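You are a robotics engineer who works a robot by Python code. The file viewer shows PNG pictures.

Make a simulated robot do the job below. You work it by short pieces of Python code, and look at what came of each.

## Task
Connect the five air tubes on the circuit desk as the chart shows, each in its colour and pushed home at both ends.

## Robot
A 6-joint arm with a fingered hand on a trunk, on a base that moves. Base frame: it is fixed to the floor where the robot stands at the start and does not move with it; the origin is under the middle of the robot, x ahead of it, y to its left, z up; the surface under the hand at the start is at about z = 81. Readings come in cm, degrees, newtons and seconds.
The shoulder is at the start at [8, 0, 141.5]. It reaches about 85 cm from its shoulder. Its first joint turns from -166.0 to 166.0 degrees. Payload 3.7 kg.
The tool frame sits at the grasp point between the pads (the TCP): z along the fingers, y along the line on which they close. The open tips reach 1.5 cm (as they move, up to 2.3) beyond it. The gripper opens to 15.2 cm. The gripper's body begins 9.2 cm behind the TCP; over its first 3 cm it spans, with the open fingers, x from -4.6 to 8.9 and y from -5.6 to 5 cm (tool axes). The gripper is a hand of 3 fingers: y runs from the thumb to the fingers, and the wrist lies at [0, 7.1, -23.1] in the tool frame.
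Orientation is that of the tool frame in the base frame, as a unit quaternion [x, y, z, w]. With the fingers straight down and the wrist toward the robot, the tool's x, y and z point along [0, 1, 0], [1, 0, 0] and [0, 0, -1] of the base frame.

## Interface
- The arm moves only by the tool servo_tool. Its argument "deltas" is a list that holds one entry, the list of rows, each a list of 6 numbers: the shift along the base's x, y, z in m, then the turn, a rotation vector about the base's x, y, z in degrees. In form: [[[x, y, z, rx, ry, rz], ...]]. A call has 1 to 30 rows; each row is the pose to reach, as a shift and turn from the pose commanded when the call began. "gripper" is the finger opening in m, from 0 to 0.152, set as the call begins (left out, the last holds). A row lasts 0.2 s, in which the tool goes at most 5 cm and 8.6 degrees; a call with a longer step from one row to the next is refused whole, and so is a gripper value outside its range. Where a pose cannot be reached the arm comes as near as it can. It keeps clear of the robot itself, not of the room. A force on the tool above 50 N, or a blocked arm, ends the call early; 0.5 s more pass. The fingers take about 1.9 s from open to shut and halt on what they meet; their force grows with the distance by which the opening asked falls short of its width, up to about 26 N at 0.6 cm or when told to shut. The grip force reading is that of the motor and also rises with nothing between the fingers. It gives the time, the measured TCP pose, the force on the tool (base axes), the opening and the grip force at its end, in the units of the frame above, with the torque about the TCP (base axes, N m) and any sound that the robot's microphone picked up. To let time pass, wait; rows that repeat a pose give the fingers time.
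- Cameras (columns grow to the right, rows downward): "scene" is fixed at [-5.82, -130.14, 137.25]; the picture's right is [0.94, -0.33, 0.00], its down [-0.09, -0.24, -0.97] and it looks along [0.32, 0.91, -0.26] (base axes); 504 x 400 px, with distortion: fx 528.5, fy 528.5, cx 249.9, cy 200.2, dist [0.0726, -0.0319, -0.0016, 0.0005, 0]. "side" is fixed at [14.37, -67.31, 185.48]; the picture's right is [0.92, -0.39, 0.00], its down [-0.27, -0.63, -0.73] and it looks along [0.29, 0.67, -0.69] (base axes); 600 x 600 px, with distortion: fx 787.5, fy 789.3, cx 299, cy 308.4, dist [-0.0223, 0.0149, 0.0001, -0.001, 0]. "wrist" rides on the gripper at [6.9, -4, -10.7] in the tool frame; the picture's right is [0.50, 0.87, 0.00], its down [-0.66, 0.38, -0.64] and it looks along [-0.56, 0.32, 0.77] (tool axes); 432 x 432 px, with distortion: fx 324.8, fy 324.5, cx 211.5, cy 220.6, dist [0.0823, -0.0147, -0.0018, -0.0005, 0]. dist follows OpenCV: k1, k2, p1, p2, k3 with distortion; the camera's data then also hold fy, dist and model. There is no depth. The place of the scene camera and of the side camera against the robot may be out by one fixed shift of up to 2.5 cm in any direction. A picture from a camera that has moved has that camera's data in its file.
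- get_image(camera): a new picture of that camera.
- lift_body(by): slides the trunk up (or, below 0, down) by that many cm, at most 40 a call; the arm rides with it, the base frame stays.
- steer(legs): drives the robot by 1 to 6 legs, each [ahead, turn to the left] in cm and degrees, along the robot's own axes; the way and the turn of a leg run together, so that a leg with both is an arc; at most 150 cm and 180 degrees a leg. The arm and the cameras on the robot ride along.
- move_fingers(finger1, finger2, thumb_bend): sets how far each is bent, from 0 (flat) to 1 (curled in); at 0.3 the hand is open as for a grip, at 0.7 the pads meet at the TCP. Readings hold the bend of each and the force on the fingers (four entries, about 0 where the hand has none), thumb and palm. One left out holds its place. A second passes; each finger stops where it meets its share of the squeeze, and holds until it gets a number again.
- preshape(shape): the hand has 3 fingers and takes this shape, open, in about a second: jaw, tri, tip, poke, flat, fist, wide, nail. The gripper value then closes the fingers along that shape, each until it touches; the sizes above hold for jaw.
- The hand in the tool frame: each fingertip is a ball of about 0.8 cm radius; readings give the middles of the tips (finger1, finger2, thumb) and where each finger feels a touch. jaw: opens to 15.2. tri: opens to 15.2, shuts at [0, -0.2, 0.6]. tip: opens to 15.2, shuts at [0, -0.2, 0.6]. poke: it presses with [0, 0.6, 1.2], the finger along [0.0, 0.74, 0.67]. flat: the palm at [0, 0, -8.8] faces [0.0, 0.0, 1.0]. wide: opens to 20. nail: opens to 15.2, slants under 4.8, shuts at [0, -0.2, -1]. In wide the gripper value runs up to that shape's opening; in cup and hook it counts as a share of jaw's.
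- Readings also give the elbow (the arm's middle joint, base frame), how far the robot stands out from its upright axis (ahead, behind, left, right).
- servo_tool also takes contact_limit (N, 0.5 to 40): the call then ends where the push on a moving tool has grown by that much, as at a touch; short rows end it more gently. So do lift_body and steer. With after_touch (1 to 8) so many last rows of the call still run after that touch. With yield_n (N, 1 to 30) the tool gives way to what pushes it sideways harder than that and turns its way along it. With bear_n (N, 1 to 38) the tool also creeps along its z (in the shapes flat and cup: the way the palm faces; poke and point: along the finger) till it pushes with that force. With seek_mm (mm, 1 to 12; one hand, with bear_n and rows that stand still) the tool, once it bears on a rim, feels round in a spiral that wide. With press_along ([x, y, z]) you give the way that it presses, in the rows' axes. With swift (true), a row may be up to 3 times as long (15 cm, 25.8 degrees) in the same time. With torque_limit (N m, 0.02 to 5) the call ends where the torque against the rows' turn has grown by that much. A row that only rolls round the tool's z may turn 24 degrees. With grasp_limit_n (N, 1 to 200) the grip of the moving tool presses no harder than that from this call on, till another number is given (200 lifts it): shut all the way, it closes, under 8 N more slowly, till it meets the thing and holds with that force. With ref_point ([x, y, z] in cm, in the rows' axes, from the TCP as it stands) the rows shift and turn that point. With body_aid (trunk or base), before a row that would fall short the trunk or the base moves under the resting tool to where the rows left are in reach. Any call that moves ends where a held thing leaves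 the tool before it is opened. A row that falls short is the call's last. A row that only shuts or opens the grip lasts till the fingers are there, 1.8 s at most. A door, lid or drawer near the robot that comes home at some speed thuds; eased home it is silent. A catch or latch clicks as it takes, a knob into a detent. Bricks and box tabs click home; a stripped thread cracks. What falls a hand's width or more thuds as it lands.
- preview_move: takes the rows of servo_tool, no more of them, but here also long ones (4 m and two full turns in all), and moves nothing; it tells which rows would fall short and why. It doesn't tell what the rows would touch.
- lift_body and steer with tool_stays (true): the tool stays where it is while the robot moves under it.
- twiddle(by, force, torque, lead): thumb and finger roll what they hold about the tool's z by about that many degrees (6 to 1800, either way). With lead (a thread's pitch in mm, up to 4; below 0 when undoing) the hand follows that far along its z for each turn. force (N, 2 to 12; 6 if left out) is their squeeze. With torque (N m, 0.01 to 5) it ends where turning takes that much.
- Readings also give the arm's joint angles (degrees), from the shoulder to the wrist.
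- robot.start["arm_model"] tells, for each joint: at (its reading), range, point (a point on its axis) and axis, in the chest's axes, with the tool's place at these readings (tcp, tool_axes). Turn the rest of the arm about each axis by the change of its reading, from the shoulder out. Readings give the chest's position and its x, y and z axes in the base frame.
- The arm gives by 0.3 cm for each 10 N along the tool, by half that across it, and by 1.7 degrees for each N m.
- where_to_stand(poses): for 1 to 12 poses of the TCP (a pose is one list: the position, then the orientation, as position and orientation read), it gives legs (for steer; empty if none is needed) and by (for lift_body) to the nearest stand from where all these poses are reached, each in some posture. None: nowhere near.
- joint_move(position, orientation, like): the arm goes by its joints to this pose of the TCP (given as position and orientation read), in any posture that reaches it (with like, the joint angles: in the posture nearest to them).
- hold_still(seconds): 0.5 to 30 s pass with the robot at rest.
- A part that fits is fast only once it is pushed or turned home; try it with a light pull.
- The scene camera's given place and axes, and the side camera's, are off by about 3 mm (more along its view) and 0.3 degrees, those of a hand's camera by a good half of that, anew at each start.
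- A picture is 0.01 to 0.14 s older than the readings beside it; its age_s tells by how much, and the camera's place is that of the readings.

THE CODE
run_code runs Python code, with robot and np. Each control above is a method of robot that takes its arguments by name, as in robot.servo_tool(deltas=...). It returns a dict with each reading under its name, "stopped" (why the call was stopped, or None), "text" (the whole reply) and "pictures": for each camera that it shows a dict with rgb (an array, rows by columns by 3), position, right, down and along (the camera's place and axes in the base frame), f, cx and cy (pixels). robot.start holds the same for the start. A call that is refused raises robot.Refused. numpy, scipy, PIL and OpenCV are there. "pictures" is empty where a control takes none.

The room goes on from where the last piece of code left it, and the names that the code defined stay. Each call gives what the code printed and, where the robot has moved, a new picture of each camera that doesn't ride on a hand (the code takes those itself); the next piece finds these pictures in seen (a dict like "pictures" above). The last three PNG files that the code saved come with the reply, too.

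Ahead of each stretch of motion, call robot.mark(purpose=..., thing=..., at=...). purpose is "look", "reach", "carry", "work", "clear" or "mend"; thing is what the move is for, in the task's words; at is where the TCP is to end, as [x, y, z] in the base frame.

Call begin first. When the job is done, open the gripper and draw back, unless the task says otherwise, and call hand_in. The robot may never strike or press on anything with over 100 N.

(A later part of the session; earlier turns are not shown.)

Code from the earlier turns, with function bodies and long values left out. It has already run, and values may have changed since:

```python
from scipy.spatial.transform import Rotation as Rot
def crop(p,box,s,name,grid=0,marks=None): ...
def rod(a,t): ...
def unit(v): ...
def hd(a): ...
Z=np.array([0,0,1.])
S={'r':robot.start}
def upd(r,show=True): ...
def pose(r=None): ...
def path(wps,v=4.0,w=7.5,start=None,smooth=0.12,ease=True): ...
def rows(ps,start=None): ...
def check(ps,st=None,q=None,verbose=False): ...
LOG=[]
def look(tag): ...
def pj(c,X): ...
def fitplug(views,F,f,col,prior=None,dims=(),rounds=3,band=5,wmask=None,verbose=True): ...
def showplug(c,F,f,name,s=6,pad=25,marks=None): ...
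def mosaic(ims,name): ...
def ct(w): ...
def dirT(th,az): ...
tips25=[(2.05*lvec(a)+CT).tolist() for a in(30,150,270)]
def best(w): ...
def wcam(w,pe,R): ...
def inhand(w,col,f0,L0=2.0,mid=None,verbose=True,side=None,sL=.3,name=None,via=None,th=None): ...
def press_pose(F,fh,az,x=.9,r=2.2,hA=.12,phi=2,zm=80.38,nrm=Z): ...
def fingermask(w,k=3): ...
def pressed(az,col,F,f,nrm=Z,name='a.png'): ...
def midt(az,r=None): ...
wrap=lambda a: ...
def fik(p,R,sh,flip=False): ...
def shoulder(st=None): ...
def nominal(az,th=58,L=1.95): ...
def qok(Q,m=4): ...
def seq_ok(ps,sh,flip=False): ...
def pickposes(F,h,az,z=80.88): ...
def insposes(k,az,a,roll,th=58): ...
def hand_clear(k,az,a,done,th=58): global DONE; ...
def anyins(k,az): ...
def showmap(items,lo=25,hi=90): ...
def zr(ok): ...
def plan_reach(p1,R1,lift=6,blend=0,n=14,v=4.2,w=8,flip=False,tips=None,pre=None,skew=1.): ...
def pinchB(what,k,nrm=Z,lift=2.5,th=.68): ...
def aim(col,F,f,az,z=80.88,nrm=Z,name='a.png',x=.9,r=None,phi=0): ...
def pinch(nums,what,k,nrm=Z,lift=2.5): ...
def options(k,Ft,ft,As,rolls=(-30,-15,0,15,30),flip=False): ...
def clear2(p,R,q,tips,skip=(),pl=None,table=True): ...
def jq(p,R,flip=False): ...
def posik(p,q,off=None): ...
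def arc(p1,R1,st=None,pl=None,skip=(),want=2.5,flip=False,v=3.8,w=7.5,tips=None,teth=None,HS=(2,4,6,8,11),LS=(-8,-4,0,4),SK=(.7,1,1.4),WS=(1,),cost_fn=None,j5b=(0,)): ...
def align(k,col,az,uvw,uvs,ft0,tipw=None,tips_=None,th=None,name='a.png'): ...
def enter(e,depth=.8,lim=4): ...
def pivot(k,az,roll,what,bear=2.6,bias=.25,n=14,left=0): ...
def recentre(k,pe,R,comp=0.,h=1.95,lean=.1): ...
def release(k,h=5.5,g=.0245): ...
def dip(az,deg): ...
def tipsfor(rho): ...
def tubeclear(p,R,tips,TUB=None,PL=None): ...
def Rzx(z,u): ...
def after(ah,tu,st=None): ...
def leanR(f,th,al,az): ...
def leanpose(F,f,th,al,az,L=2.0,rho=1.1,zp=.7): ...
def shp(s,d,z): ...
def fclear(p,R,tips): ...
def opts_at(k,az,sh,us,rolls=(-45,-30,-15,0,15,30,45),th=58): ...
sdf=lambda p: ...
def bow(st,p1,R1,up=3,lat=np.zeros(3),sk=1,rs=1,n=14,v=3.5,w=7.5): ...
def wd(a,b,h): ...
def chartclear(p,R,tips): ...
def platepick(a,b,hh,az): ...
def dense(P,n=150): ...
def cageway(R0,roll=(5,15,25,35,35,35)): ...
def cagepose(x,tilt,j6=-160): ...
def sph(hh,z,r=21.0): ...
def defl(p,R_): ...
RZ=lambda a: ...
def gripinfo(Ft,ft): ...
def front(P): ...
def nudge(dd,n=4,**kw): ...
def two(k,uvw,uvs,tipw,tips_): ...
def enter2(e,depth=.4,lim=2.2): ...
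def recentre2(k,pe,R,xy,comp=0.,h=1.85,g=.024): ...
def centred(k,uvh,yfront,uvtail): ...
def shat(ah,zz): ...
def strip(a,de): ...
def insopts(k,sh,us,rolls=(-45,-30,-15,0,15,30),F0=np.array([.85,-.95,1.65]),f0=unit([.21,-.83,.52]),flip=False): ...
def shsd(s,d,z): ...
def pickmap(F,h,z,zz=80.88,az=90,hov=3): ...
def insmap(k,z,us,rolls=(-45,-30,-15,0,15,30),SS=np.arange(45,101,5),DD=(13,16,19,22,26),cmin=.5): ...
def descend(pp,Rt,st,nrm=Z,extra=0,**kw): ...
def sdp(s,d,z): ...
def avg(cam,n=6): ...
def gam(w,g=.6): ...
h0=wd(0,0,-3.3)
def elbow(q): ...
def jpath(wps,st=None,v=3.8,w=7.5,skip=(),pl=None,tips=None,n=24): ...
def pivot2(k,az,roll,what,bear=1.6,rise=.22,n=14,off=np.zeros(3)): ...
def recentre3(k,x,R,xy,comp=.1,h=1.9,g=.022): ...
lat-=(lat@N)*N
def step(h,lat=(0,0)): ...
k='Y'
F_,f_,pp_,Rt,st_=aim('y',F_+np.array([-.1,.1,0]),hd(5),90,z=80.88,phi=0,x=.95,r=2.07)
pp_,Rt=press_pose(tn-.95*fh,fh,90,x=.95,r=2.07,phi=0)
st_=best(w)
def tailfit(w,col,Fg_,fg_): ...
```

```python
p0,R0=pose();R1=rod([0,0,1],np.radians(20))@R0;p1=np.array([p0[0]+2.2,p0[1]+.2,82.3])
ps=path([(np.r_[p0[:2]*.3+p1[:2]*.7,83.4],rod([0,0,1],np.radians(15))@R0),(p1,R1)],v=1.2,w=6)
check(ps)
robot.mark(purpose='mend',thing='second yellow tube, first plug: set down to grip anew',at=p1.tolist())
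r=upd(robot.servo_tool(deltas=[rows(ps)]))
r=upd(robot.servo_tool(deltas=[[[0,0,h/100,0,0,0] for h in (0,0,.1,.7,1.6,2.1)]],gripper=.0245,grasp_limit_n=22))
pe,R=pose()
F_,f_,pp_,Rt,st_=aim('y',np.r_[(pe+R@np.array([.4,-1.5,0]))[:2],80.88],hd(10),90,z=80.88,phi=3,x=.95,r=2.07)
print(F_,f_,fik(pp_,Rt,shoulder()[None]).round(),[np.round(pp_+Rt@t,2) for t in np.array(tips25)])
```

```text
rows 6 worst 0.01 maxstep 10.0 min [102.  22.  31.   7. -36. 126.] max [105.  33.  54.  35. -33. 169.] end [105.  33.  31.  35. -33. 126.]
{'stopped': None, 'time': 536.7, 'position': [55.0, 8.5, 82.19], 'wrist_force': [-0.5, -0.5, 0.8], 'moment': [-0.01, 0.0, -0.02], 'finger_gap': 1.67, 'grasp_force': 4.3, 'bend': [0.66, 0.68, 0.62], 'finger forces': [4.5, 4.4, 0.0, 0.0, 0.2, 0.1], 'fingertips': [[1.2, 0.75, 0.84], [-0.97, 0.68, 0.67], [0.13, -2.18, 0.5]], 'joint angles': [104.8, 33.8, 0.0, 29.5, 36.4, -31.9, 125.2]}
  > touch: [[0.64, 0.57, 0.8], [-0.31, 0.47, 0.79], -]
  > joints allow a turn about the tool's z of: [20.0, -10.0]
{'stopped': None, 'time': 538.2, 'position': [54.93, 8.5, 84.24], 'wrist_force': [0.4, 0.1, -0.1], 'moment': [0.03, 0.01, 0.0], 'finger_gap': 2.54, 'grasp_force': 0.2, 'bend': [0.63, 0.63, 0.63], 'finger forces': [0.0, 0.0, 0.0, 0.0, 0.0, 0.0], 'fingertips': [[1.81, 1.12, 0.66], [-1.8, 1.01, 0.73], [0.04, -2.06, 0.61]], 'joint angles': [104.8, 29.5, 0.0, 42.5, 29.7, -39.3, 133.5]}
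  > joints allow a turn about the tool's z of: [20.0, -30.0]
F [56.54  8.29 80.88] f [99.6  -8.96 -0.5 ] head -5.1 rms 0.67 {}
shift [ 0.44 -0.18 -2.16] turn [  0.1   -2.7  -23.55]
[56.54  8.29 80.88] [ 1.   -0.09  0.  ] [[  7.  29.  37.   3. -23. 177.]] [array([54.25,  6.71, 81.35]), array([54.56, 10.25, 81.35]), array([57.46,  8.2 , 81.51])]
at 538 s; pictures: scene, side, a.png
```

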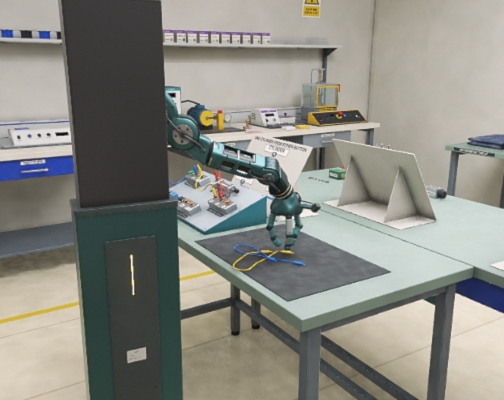

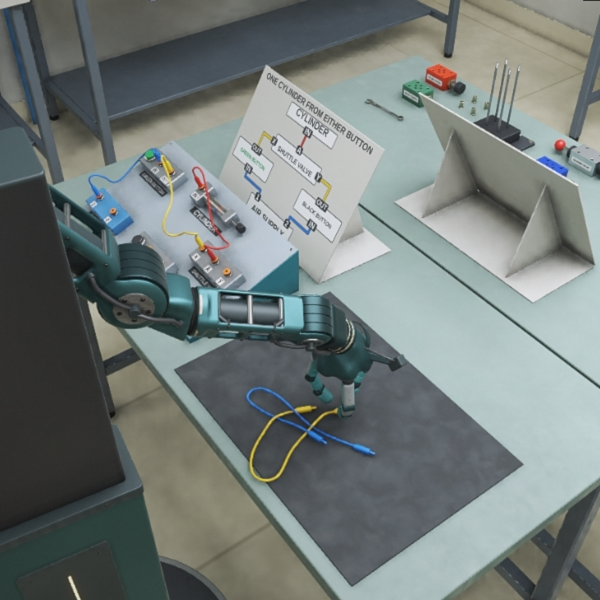

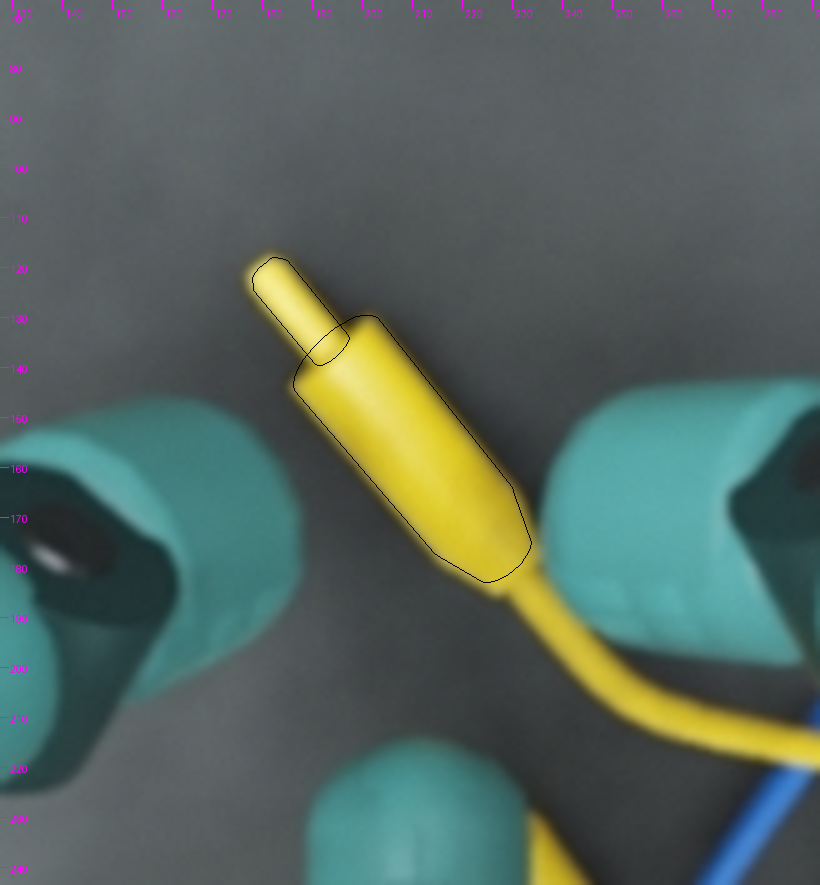

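```python
w=LOG[-1];pe,R=best(w);c=wcam(w,pe,R);sd_=avg('side',8);sc_=avg('scene',16)
for pit in (0,6,12,18):
    f0=unit(f_*np.cos(np.radians(pit))-Z*np.sin(np.radians(pit)))
    Fx,fx_=fitplug([c],F_,f0,'y',lambda F1,f1:np.r_[[((F1-F_)[2])/.03]*20,[(f1-f0)[2]/.005]*20],wmask=[fingermask(w)],verbose=True)
    print(pj(sc_,np.array([Fx+.96*fx_,Fx,Fx-2.8*fx_])).round(1).tolist(),pj(sd_,np.array([Fx+.96*fx_,Fx,Fx-2.8*fx_])).round(1).tolist())
Fx,fx_=fitplug([c],F_,unit(f_-.15*Z),'y',lambda F1,f1:np.r_[[((F1-F_)[2])/.03]*20],wmask=[fingermask(w)],verbose=True)
mosaic([showplug(c,Fx,fx_,None,6,25),crop(gam(sd_,.8),(305,395,365,435),12,None,5),crop(gam(sc_,.8),(260,240,300,262),18,None,5)],'a.png')
```

```text
F [56.54  8.28 80.9 ] f [99.59 -9.08 -0.12] head -5.2 rms 0.67 {}
[[293.0, 252.0], [290.0, 252.2], [281.2, 252.9]] [[353.3, 407.3], [348.1, 408.6], [332.9, 412.6]]
F [56.57  8.28 80.9 ] f [ 99.28  -5.71 -10.52] head -3.3 rms 0.6 {}
[[293.0, 252.2], [290.1, 252.2], [281.5, 252.1]] [[353.4, 407.5], [348.3, 408.6], [333.3, 411.8]]
F [56.6   8.28 80.89] f [ 97.78  -2.16 -20.82] head -1.3 rms 0.56 {}
[[293.0, 252.5], [290.2, 252.2], [281.9, 251.3]] [[353.3, 407.7], [348.4, 408.6], [334.0, 411.0]]
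F [56.61  8.28 80.89] f [ 95.08   1.81 -30.94] head 1.1 rms 0.55 {}
[[292.9, 252.8], [290.2, 252.2], [282.3, 250.6]] [[353.1, 407.9], [348.5, 408.5], [334.8, 410.3]]
F [56.6   8.28 80.89] f [ 88.06   7.93 -46.72] head 5.1 rms 0.53 {}
at 538 s; pictures: none, as the robot has not moved
```

```python
import os
print(os.getcwd())
mosaic([showplug(c,Fx,fx_,None,6,25),crop(gam(sd_,.8),(305,395,365,435),12,None,5),crop(gam(sc_,.8),(260,240,300,262),18,None,5)],'c.png')
```

```text
/workdir/runs/start0
at 538 s; pictures: none, as the robot has not moved
```

View /workdir/runs/start0/c.png

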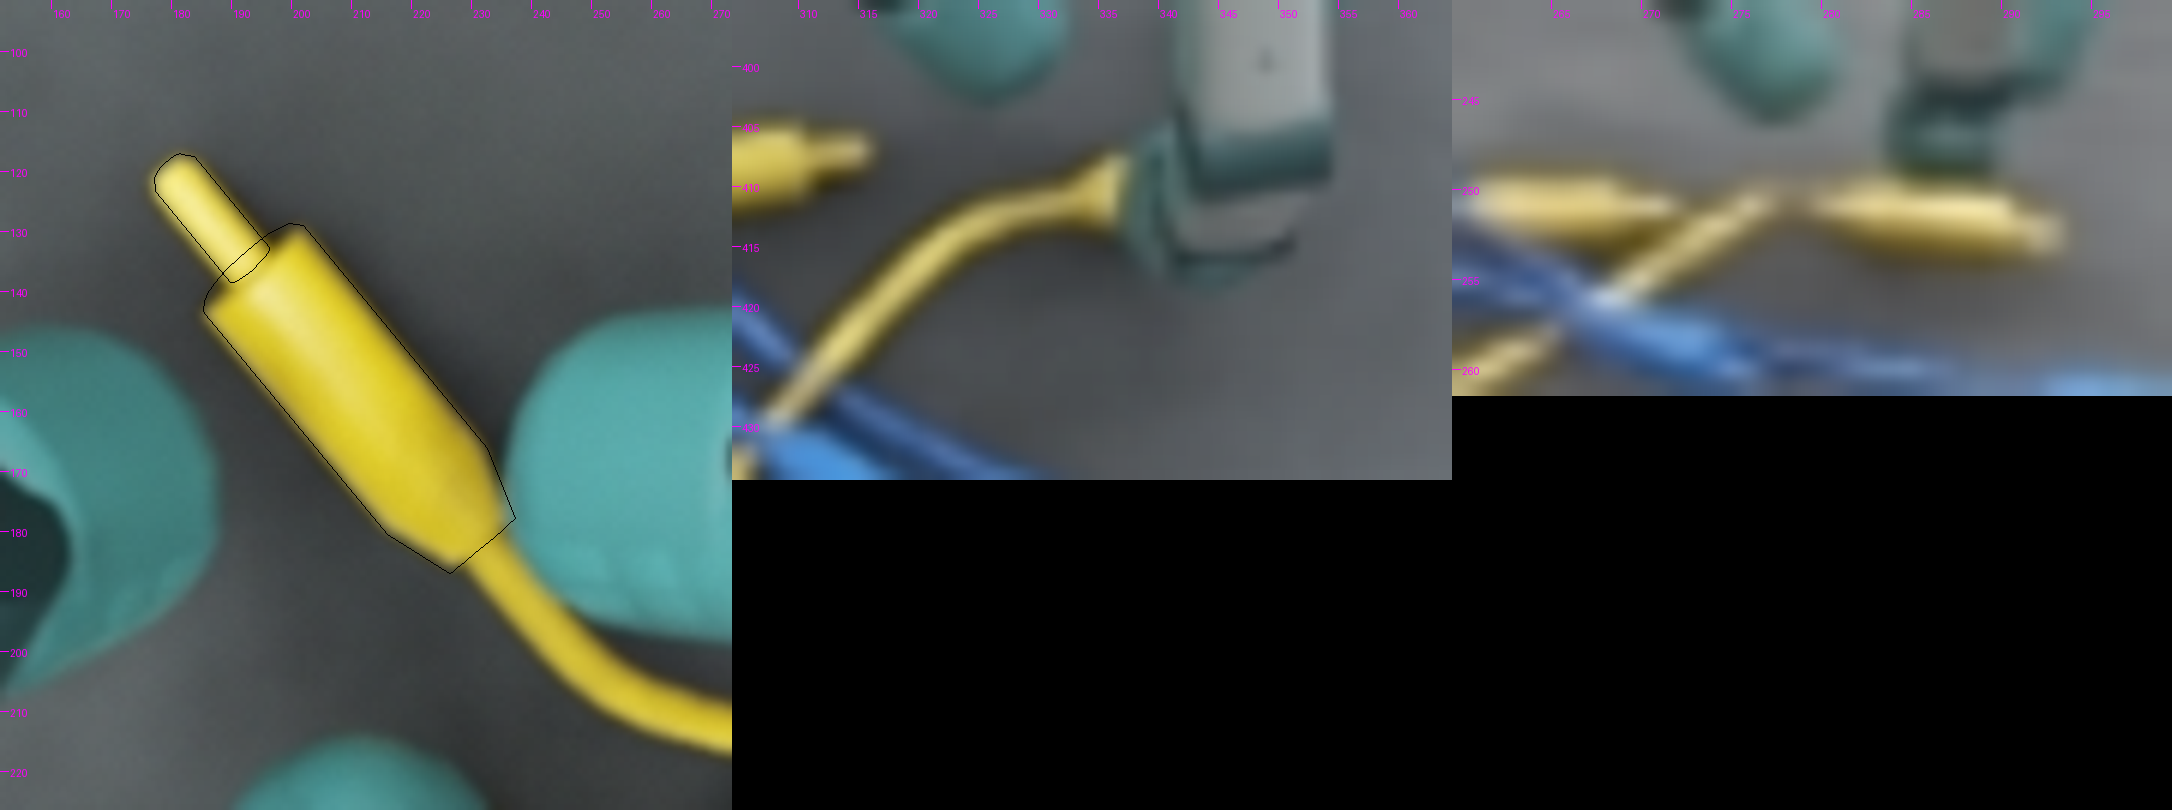

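```python
F_=np.array([56.6,8.28,80.88]);f_=hd(-.5)
pp_,Rt=press_pose(F_,f_,90,x=.92,r=2.07,phi=-2.3)
q_=fik(pp_-.3*Z,Rt,shoulder()[None])[0];print(q_.round(),fik(pp_+1.5*Z,Rt,shoulder()[None]).round(),[np.round(pp_+Rt@t,2) for t in np.array(tips25)])
assert q_[2]>17 and abs(q_[5])<170
st_=(pe,R)
robot.mark(purpose='mend',thing='second yellow tube, first plug',at=pp_.tolist())
rv=Rot.from_matrix(Rt@R.T).as_rotvec();lat=pe-pp_;lat[2]=0;h0=pe[2]-pp_[2]
ps=[(pp_+lat*(1-t)+Z*h,Rot.from_rotvec(rv*t).as_matrix()@R) for t,h in((.15,h0),(.45,h0-.1),(.75,1.8),(1,1.4),(1,1.0),(1,.6),(1,.3),(1,.1),(1,-.1),(1,-.3),(1,-.45))]
check(ps)
r=upd(robot.servo_tool(deltas=[rows(ps,st_)],contact_limit=2.6))
pressed(90,'y',F_,f_)
```

```text
[ 7. nan nan nan nan nan] [[  7.  33.  36.   8. -32. 168.]] [array([54.41,  6.52, 81.63]), array([54.44, 10.07, 81.63]), array([57.5 ,  8.27, 81.51])]
Traceback (most recent call last):
  File "code406", line 4, in <module>
    assert q_[2]>17 and abs(q_[5])<170
           ^^^^^^^^^^^^^^^^^^^^^^^^^^^
AssertionError
at 538 s; pictures: none, as the robot has not moved
```

```python
sh=shoulder();sh[2]-=2.3;print(fik(pp_-.3*Z,Rt,sh[None]).round(),fik(pp_+1.5*Z,Rt,sh[None]).round())
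robot.mark(purpose='mend',thing='second yellow tube, first plug',at=pp_.tolist())
r=upd(robot.lift_body(by=-2.3,tool_stays=True))
w=look('hover');pe,R=best(w);c=wcam(w,pe,R)
f0=unit(f_*np.cos(np.radians(14))-Z*np.sin(np.radians(14)))
Fx,fx_=fitplug([c],F_,f0,'y',lambda F1,f1:np.r_[[((F1-F_)[2])/.03]*20,[(f1-f0)[2]/.005]*20],wmask=[fingermask(w)],verbose=True)
F_=np.r_[Fx[:2],80.88];f_=unit(np.r_[fx_[:2],0])
pp_,Rt=press_pose(F_,hd(max(-1.,np.degrees(np.arctan2(f_[1],f_[0])))),90,x=.92,r=2.07,phi=-2.3)
print(fik(pp_-.3*Z,Rt,shoulder()[None]).round(),fik(pp_+1.5*Z,Rt,shoulder()[None]).round(),pp_-pe)
```

```text
[[  7.  32.  39.   7. -34. 168.]] [[  7.  29.  48.   6. -40. 170.]]
{'stopped': None, 'time': 539.2, 'position': [54.96, 8.49, 84.27], 'wrist_force': [0.2, 0.1, 0.9], 'moment': [0.0, 0.01, 0.03], 'finger_gap': 2.46, 'grasp_force': 0.0, 'bend': [0.63, 0.63, 0.63], 'finger forces': [0.0, 0.0, 0.0, 0.0, 0.0, 0.1], 'fingertips': [[1.81, 1.12, 0.66], [-1.8, 1.11, 0.69], [-0.06, -2.09, 0.66]], 'joint angles': [104.8, 27.1, 0.0, 52.3, 26.0, -45.8, 138.6]}
F [56.58  8.27 80.89] f [ 97.02  -0.87 -24.21] head -0.5 rms 0.55 {}
[[  7.  31.  40.   8. -34. 168.]] [[  7.  29.  48.   7. -40. 169.]] [ 0.49 -0.26 -2.01]
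at 539 s; pictures: scene, side
```

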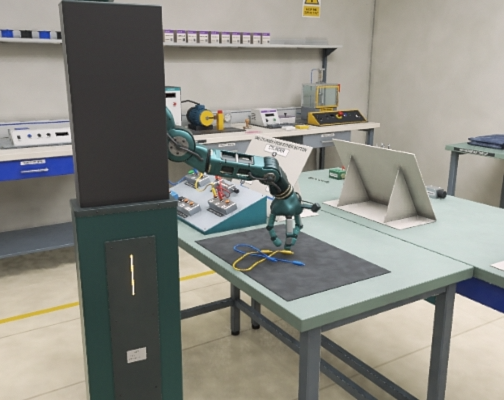

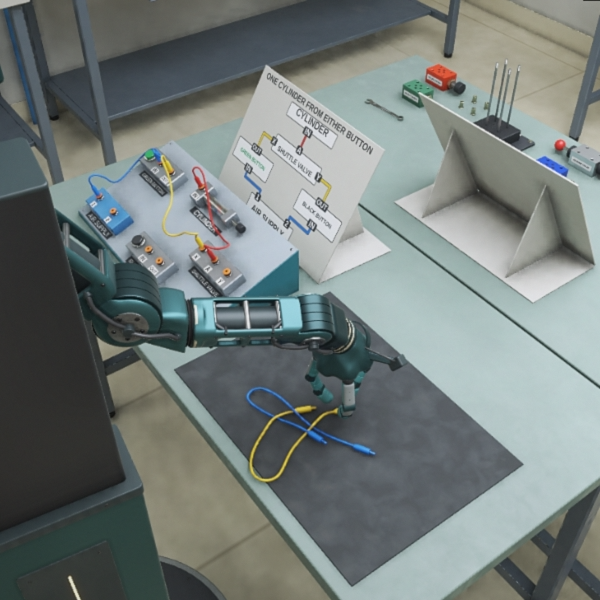

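```python
st_=(pe,R)
rv=Rot.from_matrix(Rt@R.T).as_rotvec();lat=pe-pp_;lat[2]=0;h0=pe[2]-pp_[2]
ps=[(pp_+lat*(1-t)+Z*h,Rot.from_rotvec(rv*t).as_matrix()@R) for t,h in((.15,h0),(.45,h0-.1),(.75,1.7),(1,1.4),(1,1.0),(1,.6),(1,.3),(1,.1),(1,-.1),(1,-.3),(1,-.45))]
check(ps)
r=upd(robot.servo_tool(deltas=[rows(ps,st_)],contact_limit=2.6))
pressed(90,'y',F_,f_)
pe,R=best(LOG[-1]);print([np.round(pe+R@t,2) for t in np.array(r['fingertips'])])
```

```text
rows 11 worst 0.01 maxstep 9.0 min [102.  27.  39.   7. -46. 139.] max [105.  32.  53.  26. -33. 169.] end [102.  32.  39.   8. -33. 168.]
{'stopped': "stopped in row 11: the force on the tool changed by as much as was asked; the commanded pose now lies on the row's line, as far along as the tool got", 'time': 542.1, 'position': [55.57, 8.35, 82.0], 'wrist_force': [0.6, -1.0, 2.6], 'moment': [0.0, -0.05, 0.0], 'finger_gap': 2.46, 'grasp_force': 0.1, 'bend': [0.63, 0.63, 0.63], 'finger forces': [0.0, 0.0, 0.1, 0.0, 2.0, 0.1], 'fingertips': [[1.81, 1.12, 0.66], [-1.8, 1.11, 0.69], [-0.01, -2.03, 0.57]], 'joint angles': [101.5, 32.4, 0.0, 37.9, 6.9, -33.1, 168.8]}
  > touch: [-, -, [0.03, -1.78, 1.23]]
  > joints allow a turn about the tool's z of: [0.0, -30.0]
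  > stopped in row 11: the force on the tool changed by as much as was asked; the commanded pose now lies on the row's line, as far along as the tool got
moved 0.01 -0.13 yaw 4.3
  ahead -2.17 left -1.67 h 0.95
  ahead -2.15 left 1.94 h 0.90
  ahead 0.99 left 0.15 h 0.89
[array([54.41,  6.5 , 81.38]), array([54.46, 10.11, 81.33]), array([57.58,  8.28, 81.33])]
at 542 s; pictures: scene, side, a.png
```

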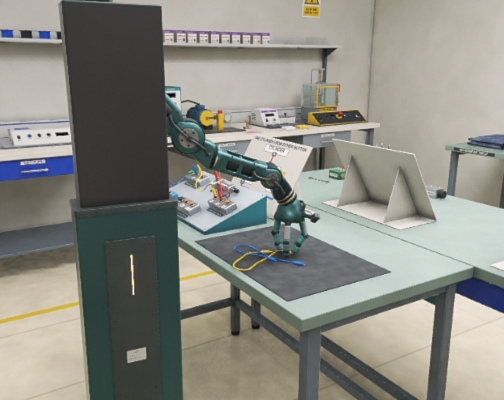

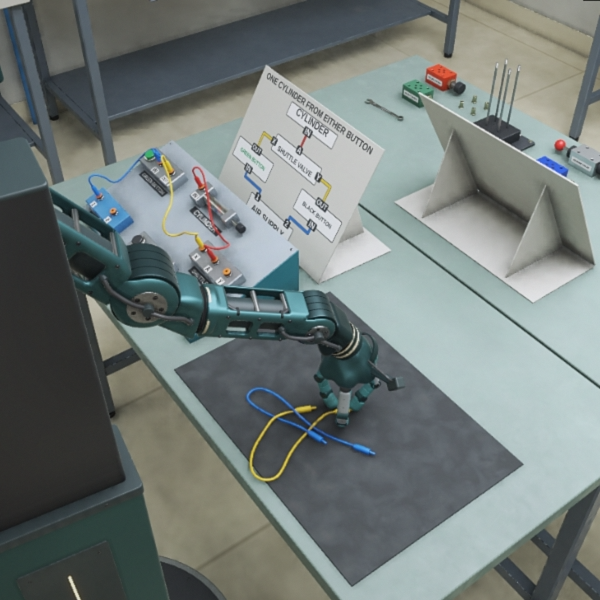

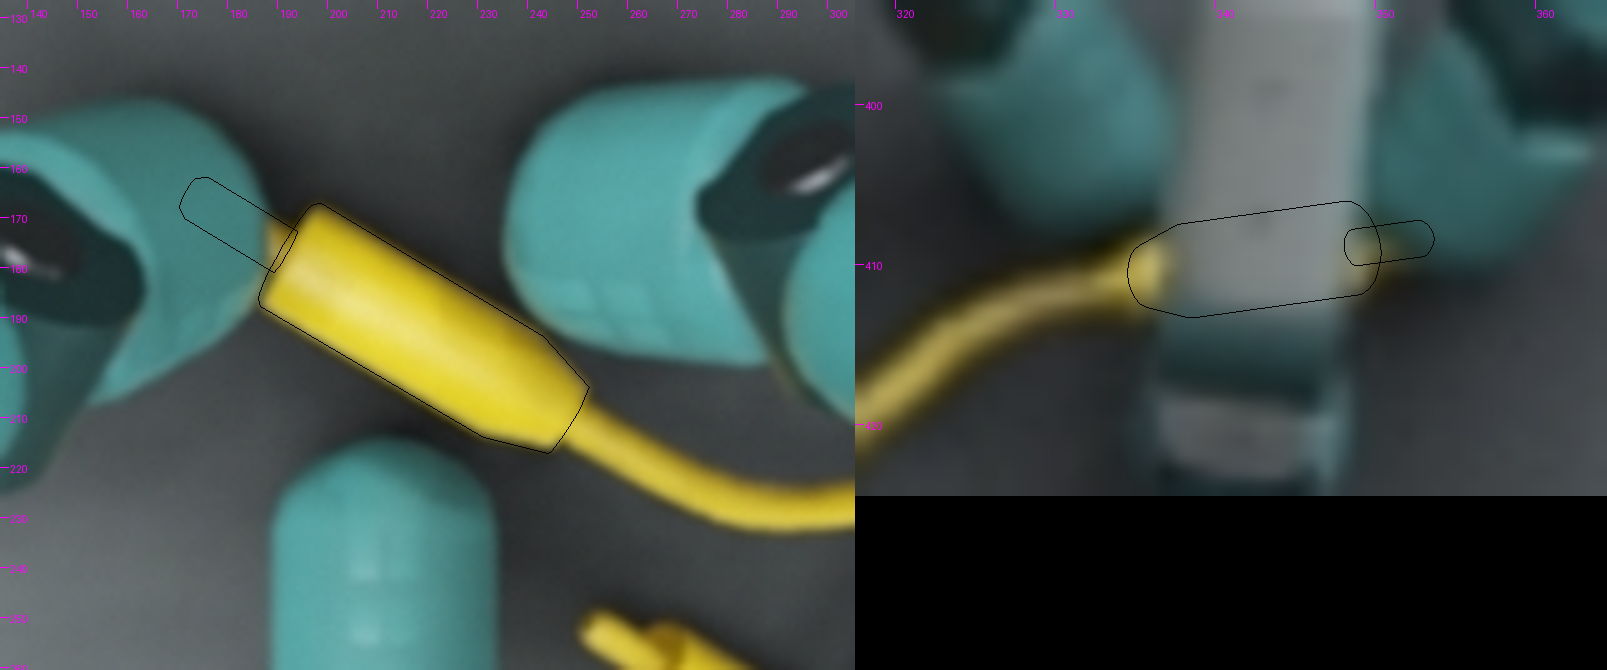

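```python
r=upd(robot.servo_tool(deltas=[[[0,0,.0012,0,0,0]]]))
r=pinch(dict(finger1=.685,finger2=.712),'second yellow tube, first plug, to SHUTTLE Y',k,lift=1.7)
```

```text
{'stopped': None, 'time': 542.6, 'position': [55.45, 8.2, 82.19], 'wrist_force': [0.8, 1.1, 1.3], 'moment': [-0.01, 0.0, 0.01], 'finger_gap': 2.41, 'grasp_force': 0.1, 'bend': [0.63, 0.63, 0.64], 'finger forces': [0.0, 0.0, 0.0, 0.0, 1.4, 0.0], 'fingertips': [[1.81, 1.12, 0.66], [-1.8, 1.11, 0.69], [0.01, -2.13, 0.76]], 'joint angles': [101.7, 31.8, 0.0, 39.4, 6.9, -34.0, 168.8]}
  > touch: [-, -, [0.0, -1.93, 1.43]]
  > joints allow a turn about the tool's z of: [0.0, -30.0]
{'stopped': None, 'time': 544.1, 'position': [55.44, 8.2, 82.2], 'wrist_force': [-0.2, 0.2, 1.5], 'moment': [0.01, -0.05, -0.02], 'finger_gap': 1.58, 'grasp_force': 9.0, 'bend': [0.67, 0.69, 0.64], 'finger forces': [8.3, 9.1, 0.0, 0.0, 1.7, 0.0], 'fingertips': [[1.15, 0.74, 0.72], [-0.89, 0.47, 0.73], [0.01, -2.13, 0.76]], 'joint angles': [101.7, 31.8, 0.0, 39.3, 6.9, -34.0, 168.8]}
  > mean force: [0.05, 0.14, 1.18]
  > touch: [[0.64, 0.67, 0.69], [-0.3, 0.51, 0.68], [-0.03, -1.95, 1.37]]
{'stopped': None, 'time': 545.2, 'position': [55.4, 8.22, 83.95], 'wrist_force': [0.1, 1.1, -0.2], 'moment': [-0.02, 0.02, 0.04], 'finger_gap': 1.72, 'grasp_force': 9.0, 'bend': [0.65, 0.71, 0.64], 'finger forces': [9.2, 8.7, 0.1, 0.1, 0.1, 0.0], 'fingertips': [[1.51, 0.94, 0.79], [-0.57, 0.33, 0.55], [-0.01, -1.96, 0.67]], 'joint angles': [101.6, 29.5, 0.0, 47.7, 5.9, -40.0, 170.0]}
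  > touch: [[0.85, 0.7, 0.8], [-0.04, 0.45, 0.6], -]
  > joints allow a turn about the tool's z of: [0.0, -40.0]
at 545 s; pictures: scene, side, b.png
```

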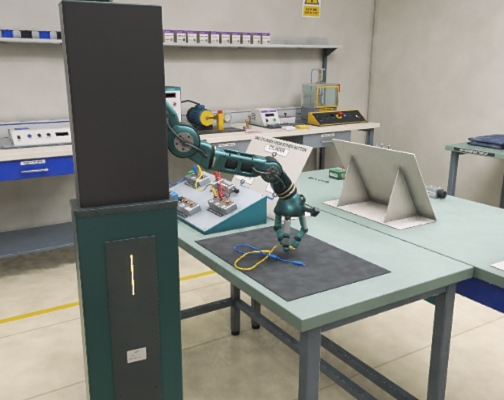

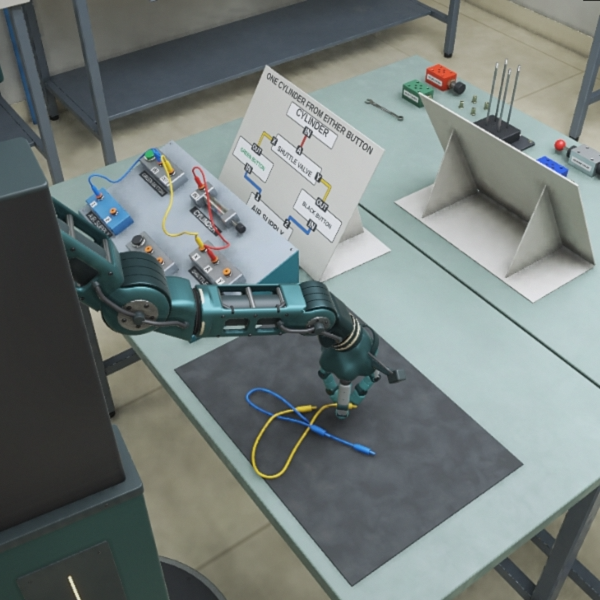

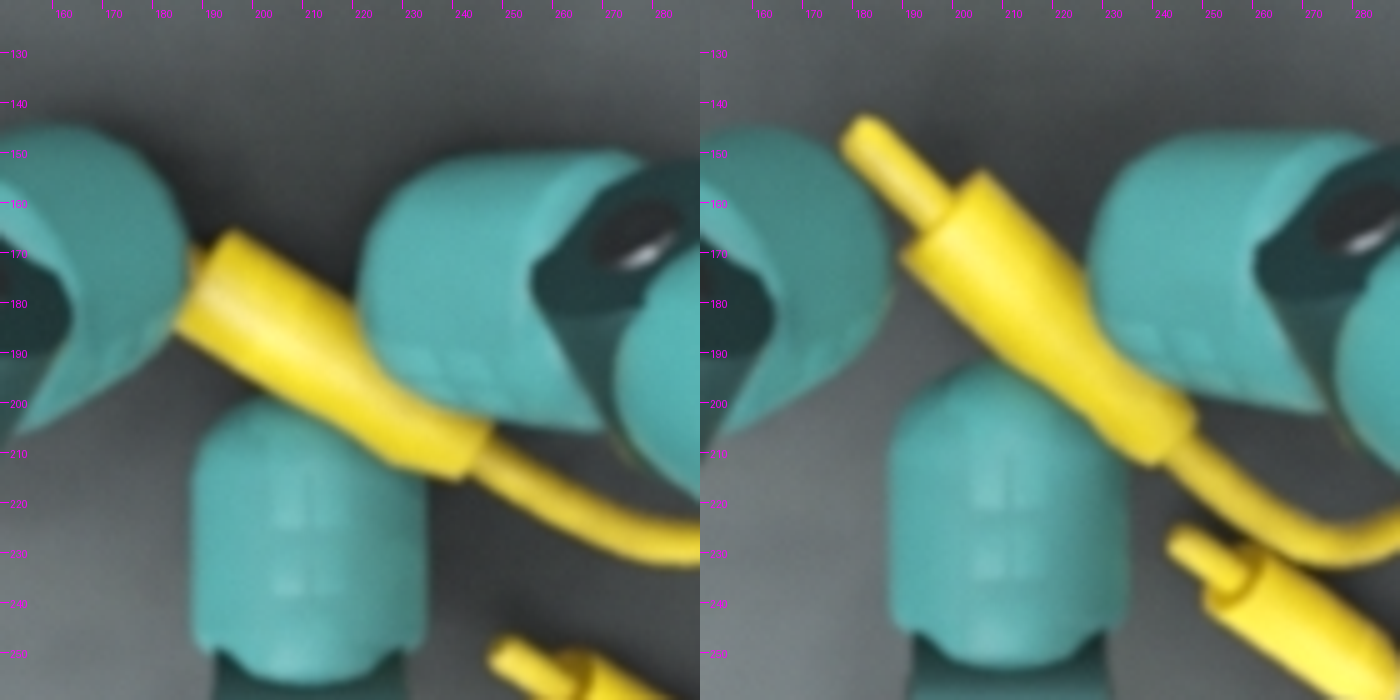

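```python
w=LOG[-1];m=midt(90);print(m)
Ft,ft=inhand(w,'y',dirT(68,-75),1.8,m,side=avg('side',6),name='a.png');gripinfo(Ft,ft)
tp=np.array(S['r']['fingertips']);ln=unit(tp[0]-tp[1]);print('line',ln,'f.line',ft@ln)
for y in (-2,-1.7,-1.4,-1.18,-.9):
    d=np.array([0,y,.6])-Ft;print(y,'ahead %.2f lateral %.2f'%(d@ft,np.linalg.norm(d-(d@ft)*ft)),unit(d-(d@ft)*ft)@ln)
pe,R=best(w);sc_=avg('scene',12);M=pe+np.array([Ft+.96*ft,Ft,Ft-2.8*ft])@R.T
crop(gam(sc_,.8),(270,232,305,258),25,'b.png',5,marks=pj(sc_,M))
```

```text
[0.4  0.57 0.7 ]
F [ 0.91 -1.2   0.99] tip [ 1.13 -2.01  1.13] theta 80.2 az -74.6 L 1.87 off [-0.02  0.    0.03]
ahead of sleeve front -1.91 lateral 1.15
ahead of sleeve front -1.91 lateral 1.03
ahead of sleeve front 0.43 lateral 1.16
line [0.95 0.28 0.11] f.line 0.001908737833022875
-2 ahead 0.46 lateral 1.19 -0.9566360311291252
-1.7 ahead 0.17 lateral 1.09 -0.960230651494342
-1.4 ahead -0.11 lateral 1.00 -0.9642899333840604
-1.18 ahead -0.32 lateral 0.94 -0.967603620884837
-0.9 ahead -0.59 lateral 0.85 -0.9722822817266853
at 545 s; pictures: a.png, b.png
```

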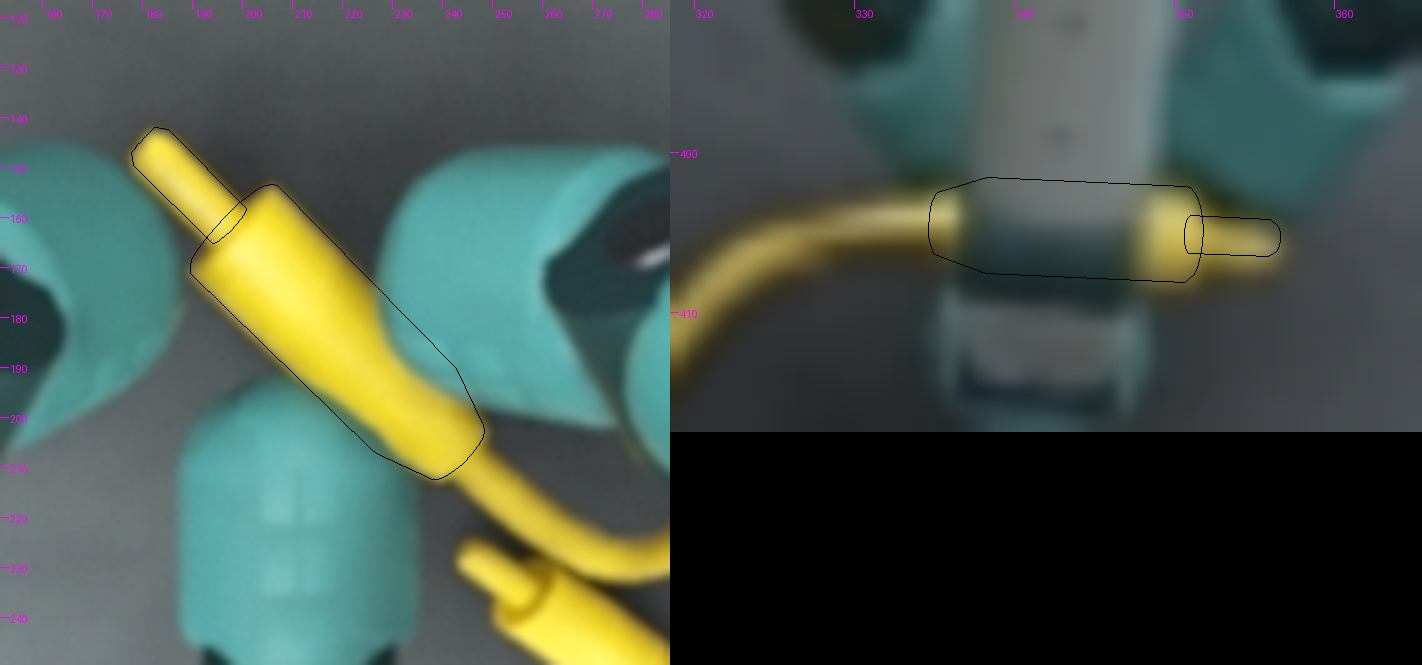

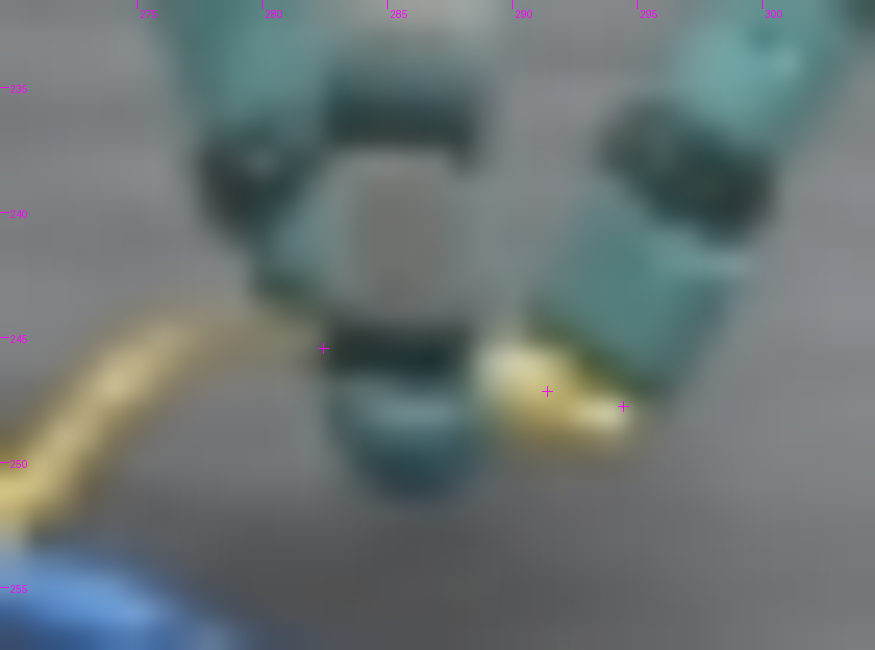

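```python
def fitlog(i,col):
    l=LOG[i];tp=np.array(l['tips']);m=(tp[0]+tp[1])/2+np.array([-.03,0,0]);ln=unit(tp[0]-tp[1]);ln=unit(np.r_[np.cos(a_:=np.arctan2(m[0]*.55+0,1.05)),np.sin(a_),ln[2]*.5])
    def pr(F,f):
        d=m-F;e=d-(d@f)*f;return np.r_[np.tile(e/.12,20),np.tile(f@ln/.05,20)]
    best_=None
    for th in (50,72):
        f0=dirT(th,-82);F,f=fitplug([ct(l)],m+1.85*f0,f0,col,pr,wmask=[fingermask(l,5)],verbose=False,band=4)
        d=tp[2]-F;lat=d-(d@f)*f
        print(i,l['tag'],'xmid %.2f'%m[0],'F',F.round(2),'th %.0f az %.0f L %.2f'%(np.degrees(np.arccos(f[2])),np.degrees(np.arctan2(f[1],f[0])),(F-m)@f),'thumb',tp[2],'ahead %.2f lat %.2f side %.2f'%(d@f,np.linalg.norm(lat),unit(lat)@ln))
        if l['tag']=='lifted': pass
for i,col in ((92,'y'),(93,'y'),(146,'y'),(147,'y'),(154,'y'),(177,'b'),(178,'b'),(197,'b'),(198,'b'),(220,'b'),(221,'b'),(240,'y'),(len(LOG)-1,'y')): fitlog(i,col)
print([(i,LOG[i]['tag']) for i in range(154,166)])
```

```text
92 lifted xmid 0.15 F [ 0.38 -1.27  1.27] th 68 az -84 L 1.96 thumb [ 0.   -2.15  0.56] ahead 0.52 lat 1.08 side -0.44
92 lifted xmid 0.15 F [ 0.38 -1.27  1.27] th 68 az -84 L 1.96 thumb [ 0.   -2.15  0.56] ahead 0.52 lat 1.08 side -0.44
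93 swung xmid 0.29 F [ 0.59 -1.04  1.68] th 59 az -81 L 1.96 thumb [-0.02 -1.36  0.6 ] ahead -0.38 lat 1.22 side -0.57
93 swung xmid 0.29 F [ 0.62 -1.05  1.62] th 60 az -80 L 1.94 thumb [-0.02 -1.36  0.6 ] ahead -0.34 lat 1.20 side -0.60
146 lifted xmid 0.20 F [ 0.44 -1.18  1.28] th 65 az -82 L 1.84 thumb [-0.11 -2.01  0.58] ahead 0.38 lat 1.16 side -0.59
146 lifted xmid 0.20 F [ 0.44 -1.18  1.28] th 65 az -82 L 1.84 thumb [-0.11 -2.01  0.58] ahead 0.38 lat 1.16 side -0.59
147 swung xmid 0.23 F [ 0.55 -0.98  1.74] th 54 az -78 L 1.93 thumb [ 0.   -1.53  0.84] ahead -0.18 lat 1.18 side -0.55
147 swung xmid 0.23 F [ 0.55 -0.98  1.74] th 54 az -78 L 1.93 thumb [ 0.   -1.53  0.84] ahead -0.18 lat 1.18 side -0.55
154 lifted xmid 0.32 F [ 0.63 -1.24  1.19] th 69 az -80 L 1.97 thumb [ 0.03 -2.1   0.54] ahead 0.46 lat 1.14 side -0.64
154 lifted xmid 0.32 F [ 0.63 -1.24  1.19] th 69 az -80 L 1.97 thumb [ 0.03 -2.1   0.54] ahead 0.46 lat 1.14 side -0.64
177 lifted xmid 0.19 F [ 0.37 -1.3   1.02] th 73 az -85 L 1.89 thumb [-0.02 -2.02  0.65] ahead 0.54 lat 0.72 side -0.66
177 lifted xmid 0.19 F [ 0.37 -1.3   1.02] th 73 az -85 L 1.89 thumb [-0.02 -2.02  0.65] ahead 0.54 lat 0.72 side -0.66
178 swung xmid 0.15 F [ 0.44 -0.83  1.81] th 51 az -79 L 1.81 thumb [ 0.04 -1.23  0.74] ahead -0.42 lat 1.14 side -0.32
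178 swung xmid 0.15 F [ 0.44 -0.83  1.81] th 51 az -79 L 1.81 thumb [ 0.04 -1.23  0.74] ahead -0.42 lat 1.14 side -0.32
197 lifted xmid 0.15 F [ 0.19 -1.08  1.61] th 64 az -86 L 1.92 thumb [ 0.02 -2.09  0.61] ahead 0.46 lat 1.35 side -0.20
197 lifted xmid 0.15 F [ 0.19 -1.08  1.61] th 64 az -86 L 1.92 thumb [ 0.02 -2.09  0.61] ahead 0.46 lat 1.35 side -0.20
198 swung xmid 0.15 F [ 0.37 -0.85  2.  ] th 49 az -82 L 1.97 thumb [ 0.07 -1.47  0.53] ahead -0.53 lat 1.54 side -0.26
198 swung xmid 0.15 F [ 0.37 -0.85  2.  ] th 49 az -82 L 1.97 thumb [ 0.07 -1.47  0.53] ahead -0.53 lat 1.54 side -0.26
220 lifted xmid 0.20 F [ 0.3  -1.07  1.48] th 64 az -84 L 1.80 thumb [ 0.11 -2.01  0.67] ahead 0.46 lat 1.17 side -0.24
220 lifted xmid 0.20 F [ 0.28 -1.07  1.51] th 63 az -84 L 1.82 thumb [ 0.11 -2.01  0.67] ahead 0.43 lat 1.20 side -0.22
221 swung xmid 0.20 F [ 0.35 -0.71  2.05] th 44 az -82 L 1.82 thumb [ 0.01 -0.58  0.39] ahead -1.31 lat 1.08 side -0.28
221 swung xmid 0.20 F [ 0.35 -0.71  2.03] th 44 az -82 L 1.81 thumb [ 0.01 -0.58  0.39] ahead -1.30 lat 1.07 side -0.28
240 lifted xmid 0.05 F [ 0.15 -1.09  1.3 ] th 68 az -88 L 1.85 thumb [-0.02 -2.16  0.72] ahead 0.76 lat 0.97 side -0.22
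240 lifted xmid 0.05 F [ 0.15 -1.09  1.3 ] th 68 az -88 L 1.85 thumb [-0.02 -2.16  0.72] ahead 0.76 lat 0.97 side -0.22
252 lifted xmid 0.44 F [ 0.8  -1.18  1.22] th 70 az -79 L 1.93 thumb [-0.01 -1.96  0.67] ahead 0.39 lat 1.19 side -0.83
252 lifted xmid 0.44 F [ 0.8  -1.18  1.22] th 70 az -79 L 1.93 thumb [-0.01 -1.96  0.67] ahead 0.39 lat 1.19 side -0.83
[(154, 'lifted'), (155, 'swung'), (156, 'swung'), (157, 'at Gout'), (158, 'at Gout'), (159, 'at Gout'), (160, 'at Gout'), (161, 'tripod Gout'), (162, 'tripod Gout'), (163, 'tripod Gout'), (164, 'tripod Gout'), (165, 'Gout done')]
at 545 s; pictures: none, as the robot has not moved
```

```python
for i in (155,156,157,160): print(LOG[i]['tips']);fitlog(i,'y')
mosaic([crop(gam(LOG[i],.75),(160,130,270,245),4,None,10) for i in (154,156,157,252)],'a.png')
```

```text
[[1.45, 0.85, 0.62], [-0.75, 0.42, 0.63], [0.03, -2.1, 0.54]]
155 swung xmid 0.32 F [ 0.63 -1.24  1.18] th 69 az -80 L 1.97 thumb [ 0.03 -2.1   0.54] ahead 0.46 lat 1.14 side -0.65
155 swung xmid 0.32 F [ 0.63 -1.24  1.18] th 69 az -80 L 1.97 thumb [ 0.03 -2.1   0.54] ahead 0.46 lat 1.14 side -0.65
[[1.5, 0.76, 0.85], [-0.72, 0.38, 0.65], [0.06, -1.0, 0.71]]
156 swung xmid 0.36 F [ 0.84 -0.98  1.63] th 60 az -75 L 1.85 thumb [ 0.06 -1.    0.71] ahead -0.63 lat 1.03 side -0.73
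156 swung xmid 0.36 F [ 0.84 -0.98  1.63] th 60 az -75 L 1.85 thumb [ 0.06 -1.    0.71] ahead -0.63 lat 1.03 side -0.73
[[1.36, 0.87, 0.85], [-0.75, 0.38, 0.46], [-0.05, -0.91, 0.7]]
157 at Gout xmid 0.28 F [ 0.45 -0.69  2.18] th 43 az -84 L 2.02 thumb [-0.05 -0.91  0.7 ] ahead -0.97 lat 1.25 side -0.50
157 at Gout xmid 0.28 F [ 0.45 -0.69  2.18] th 43 az -84 L 2.02 thumb [-0.05 -0.91  0.7 ] ahead -0.97 lat 1.25 side -0.50
[[1.59, 0.81, 0.82], [-0.75, 0.38, 0.46], [-0.03, -0.98, 0.64]]
160 at Gout xmid 0.39 F [ 0.49 -0.62  2.14] th 40 az -83 L 1.93 thumb [-0.03 -0.98  0.64] ahead -0.96 lat 1.32 side -0.52
160 at Gout xmid 0.39 F [ 0.49 -0.62  2.15] th 40 az -83 L 1.93 thumb [-0.03 -0.98  0.64] ahead -0.96 lat 1.32 side -0.52
at 545 s; pictures: a.png
```

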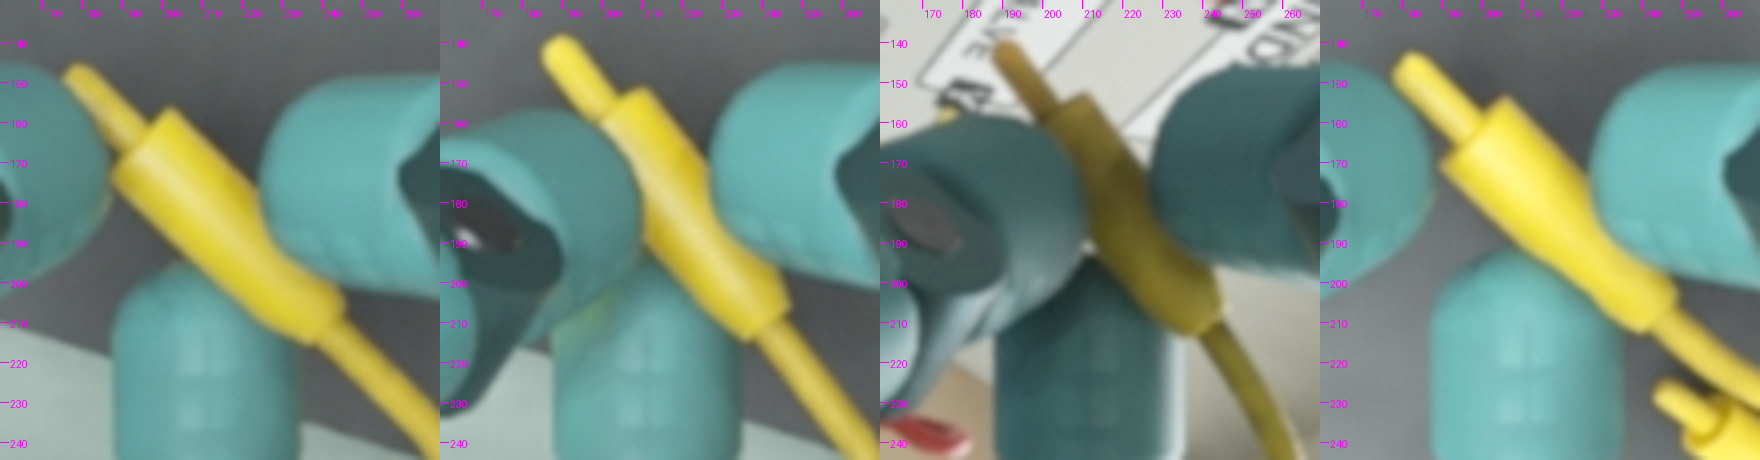

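```python
r=upd(robot.move_fingers(thumb_bend=.68))
w=look('swung')
if r['grasp_force']>2:
    m=midt(90);Ft,ft=inhand(w,'y',dirT(62,-75),1.8,m,side=avg('side',6),name='a.png');gripinfo(Ft,ft);fitlog(len(LOG)-1,'y')
    pe,R=best(w);sc_=avg('scene',12);M=pe+np.array([Ft+.96*ft,Ft,Ft-2.8*ft])@R.T
    crop(gam(sc_,.8),(270,232,305,258),25,'b.png',5,marks=pj(sc_,M))
else: crop(w,(100,80,330,310),4,'b.png',20)
```

```text
{'stopped': None, 'time': 546.7, 'position': [55.45, 8.23, 83.99], 'wrist_force': [0.4, -0.6, -0.6], 'moment': [-0.04, -0.03, 0.03], 'finger_gap': 0.58, 'grasp_force': 0.0, 'bend': [0.68, 0.71, 0.69], 'finger forces': [0.1, 0.0, 0.0, 0.0, 0.0, 0.0], 'fingertips': [[1.0, 0.66, 0.61], [-0.57, 0.33, 0.55], [0.04, -1.18, 0.56]], 'joint angles': [101.6, 29.7, 0.0, 47.5, 5.9, -40.0, 170.0]}
  > mean force: [-0.02, 0.09, -0.14]
at 547 s; pictures: scene, side, b.png
```

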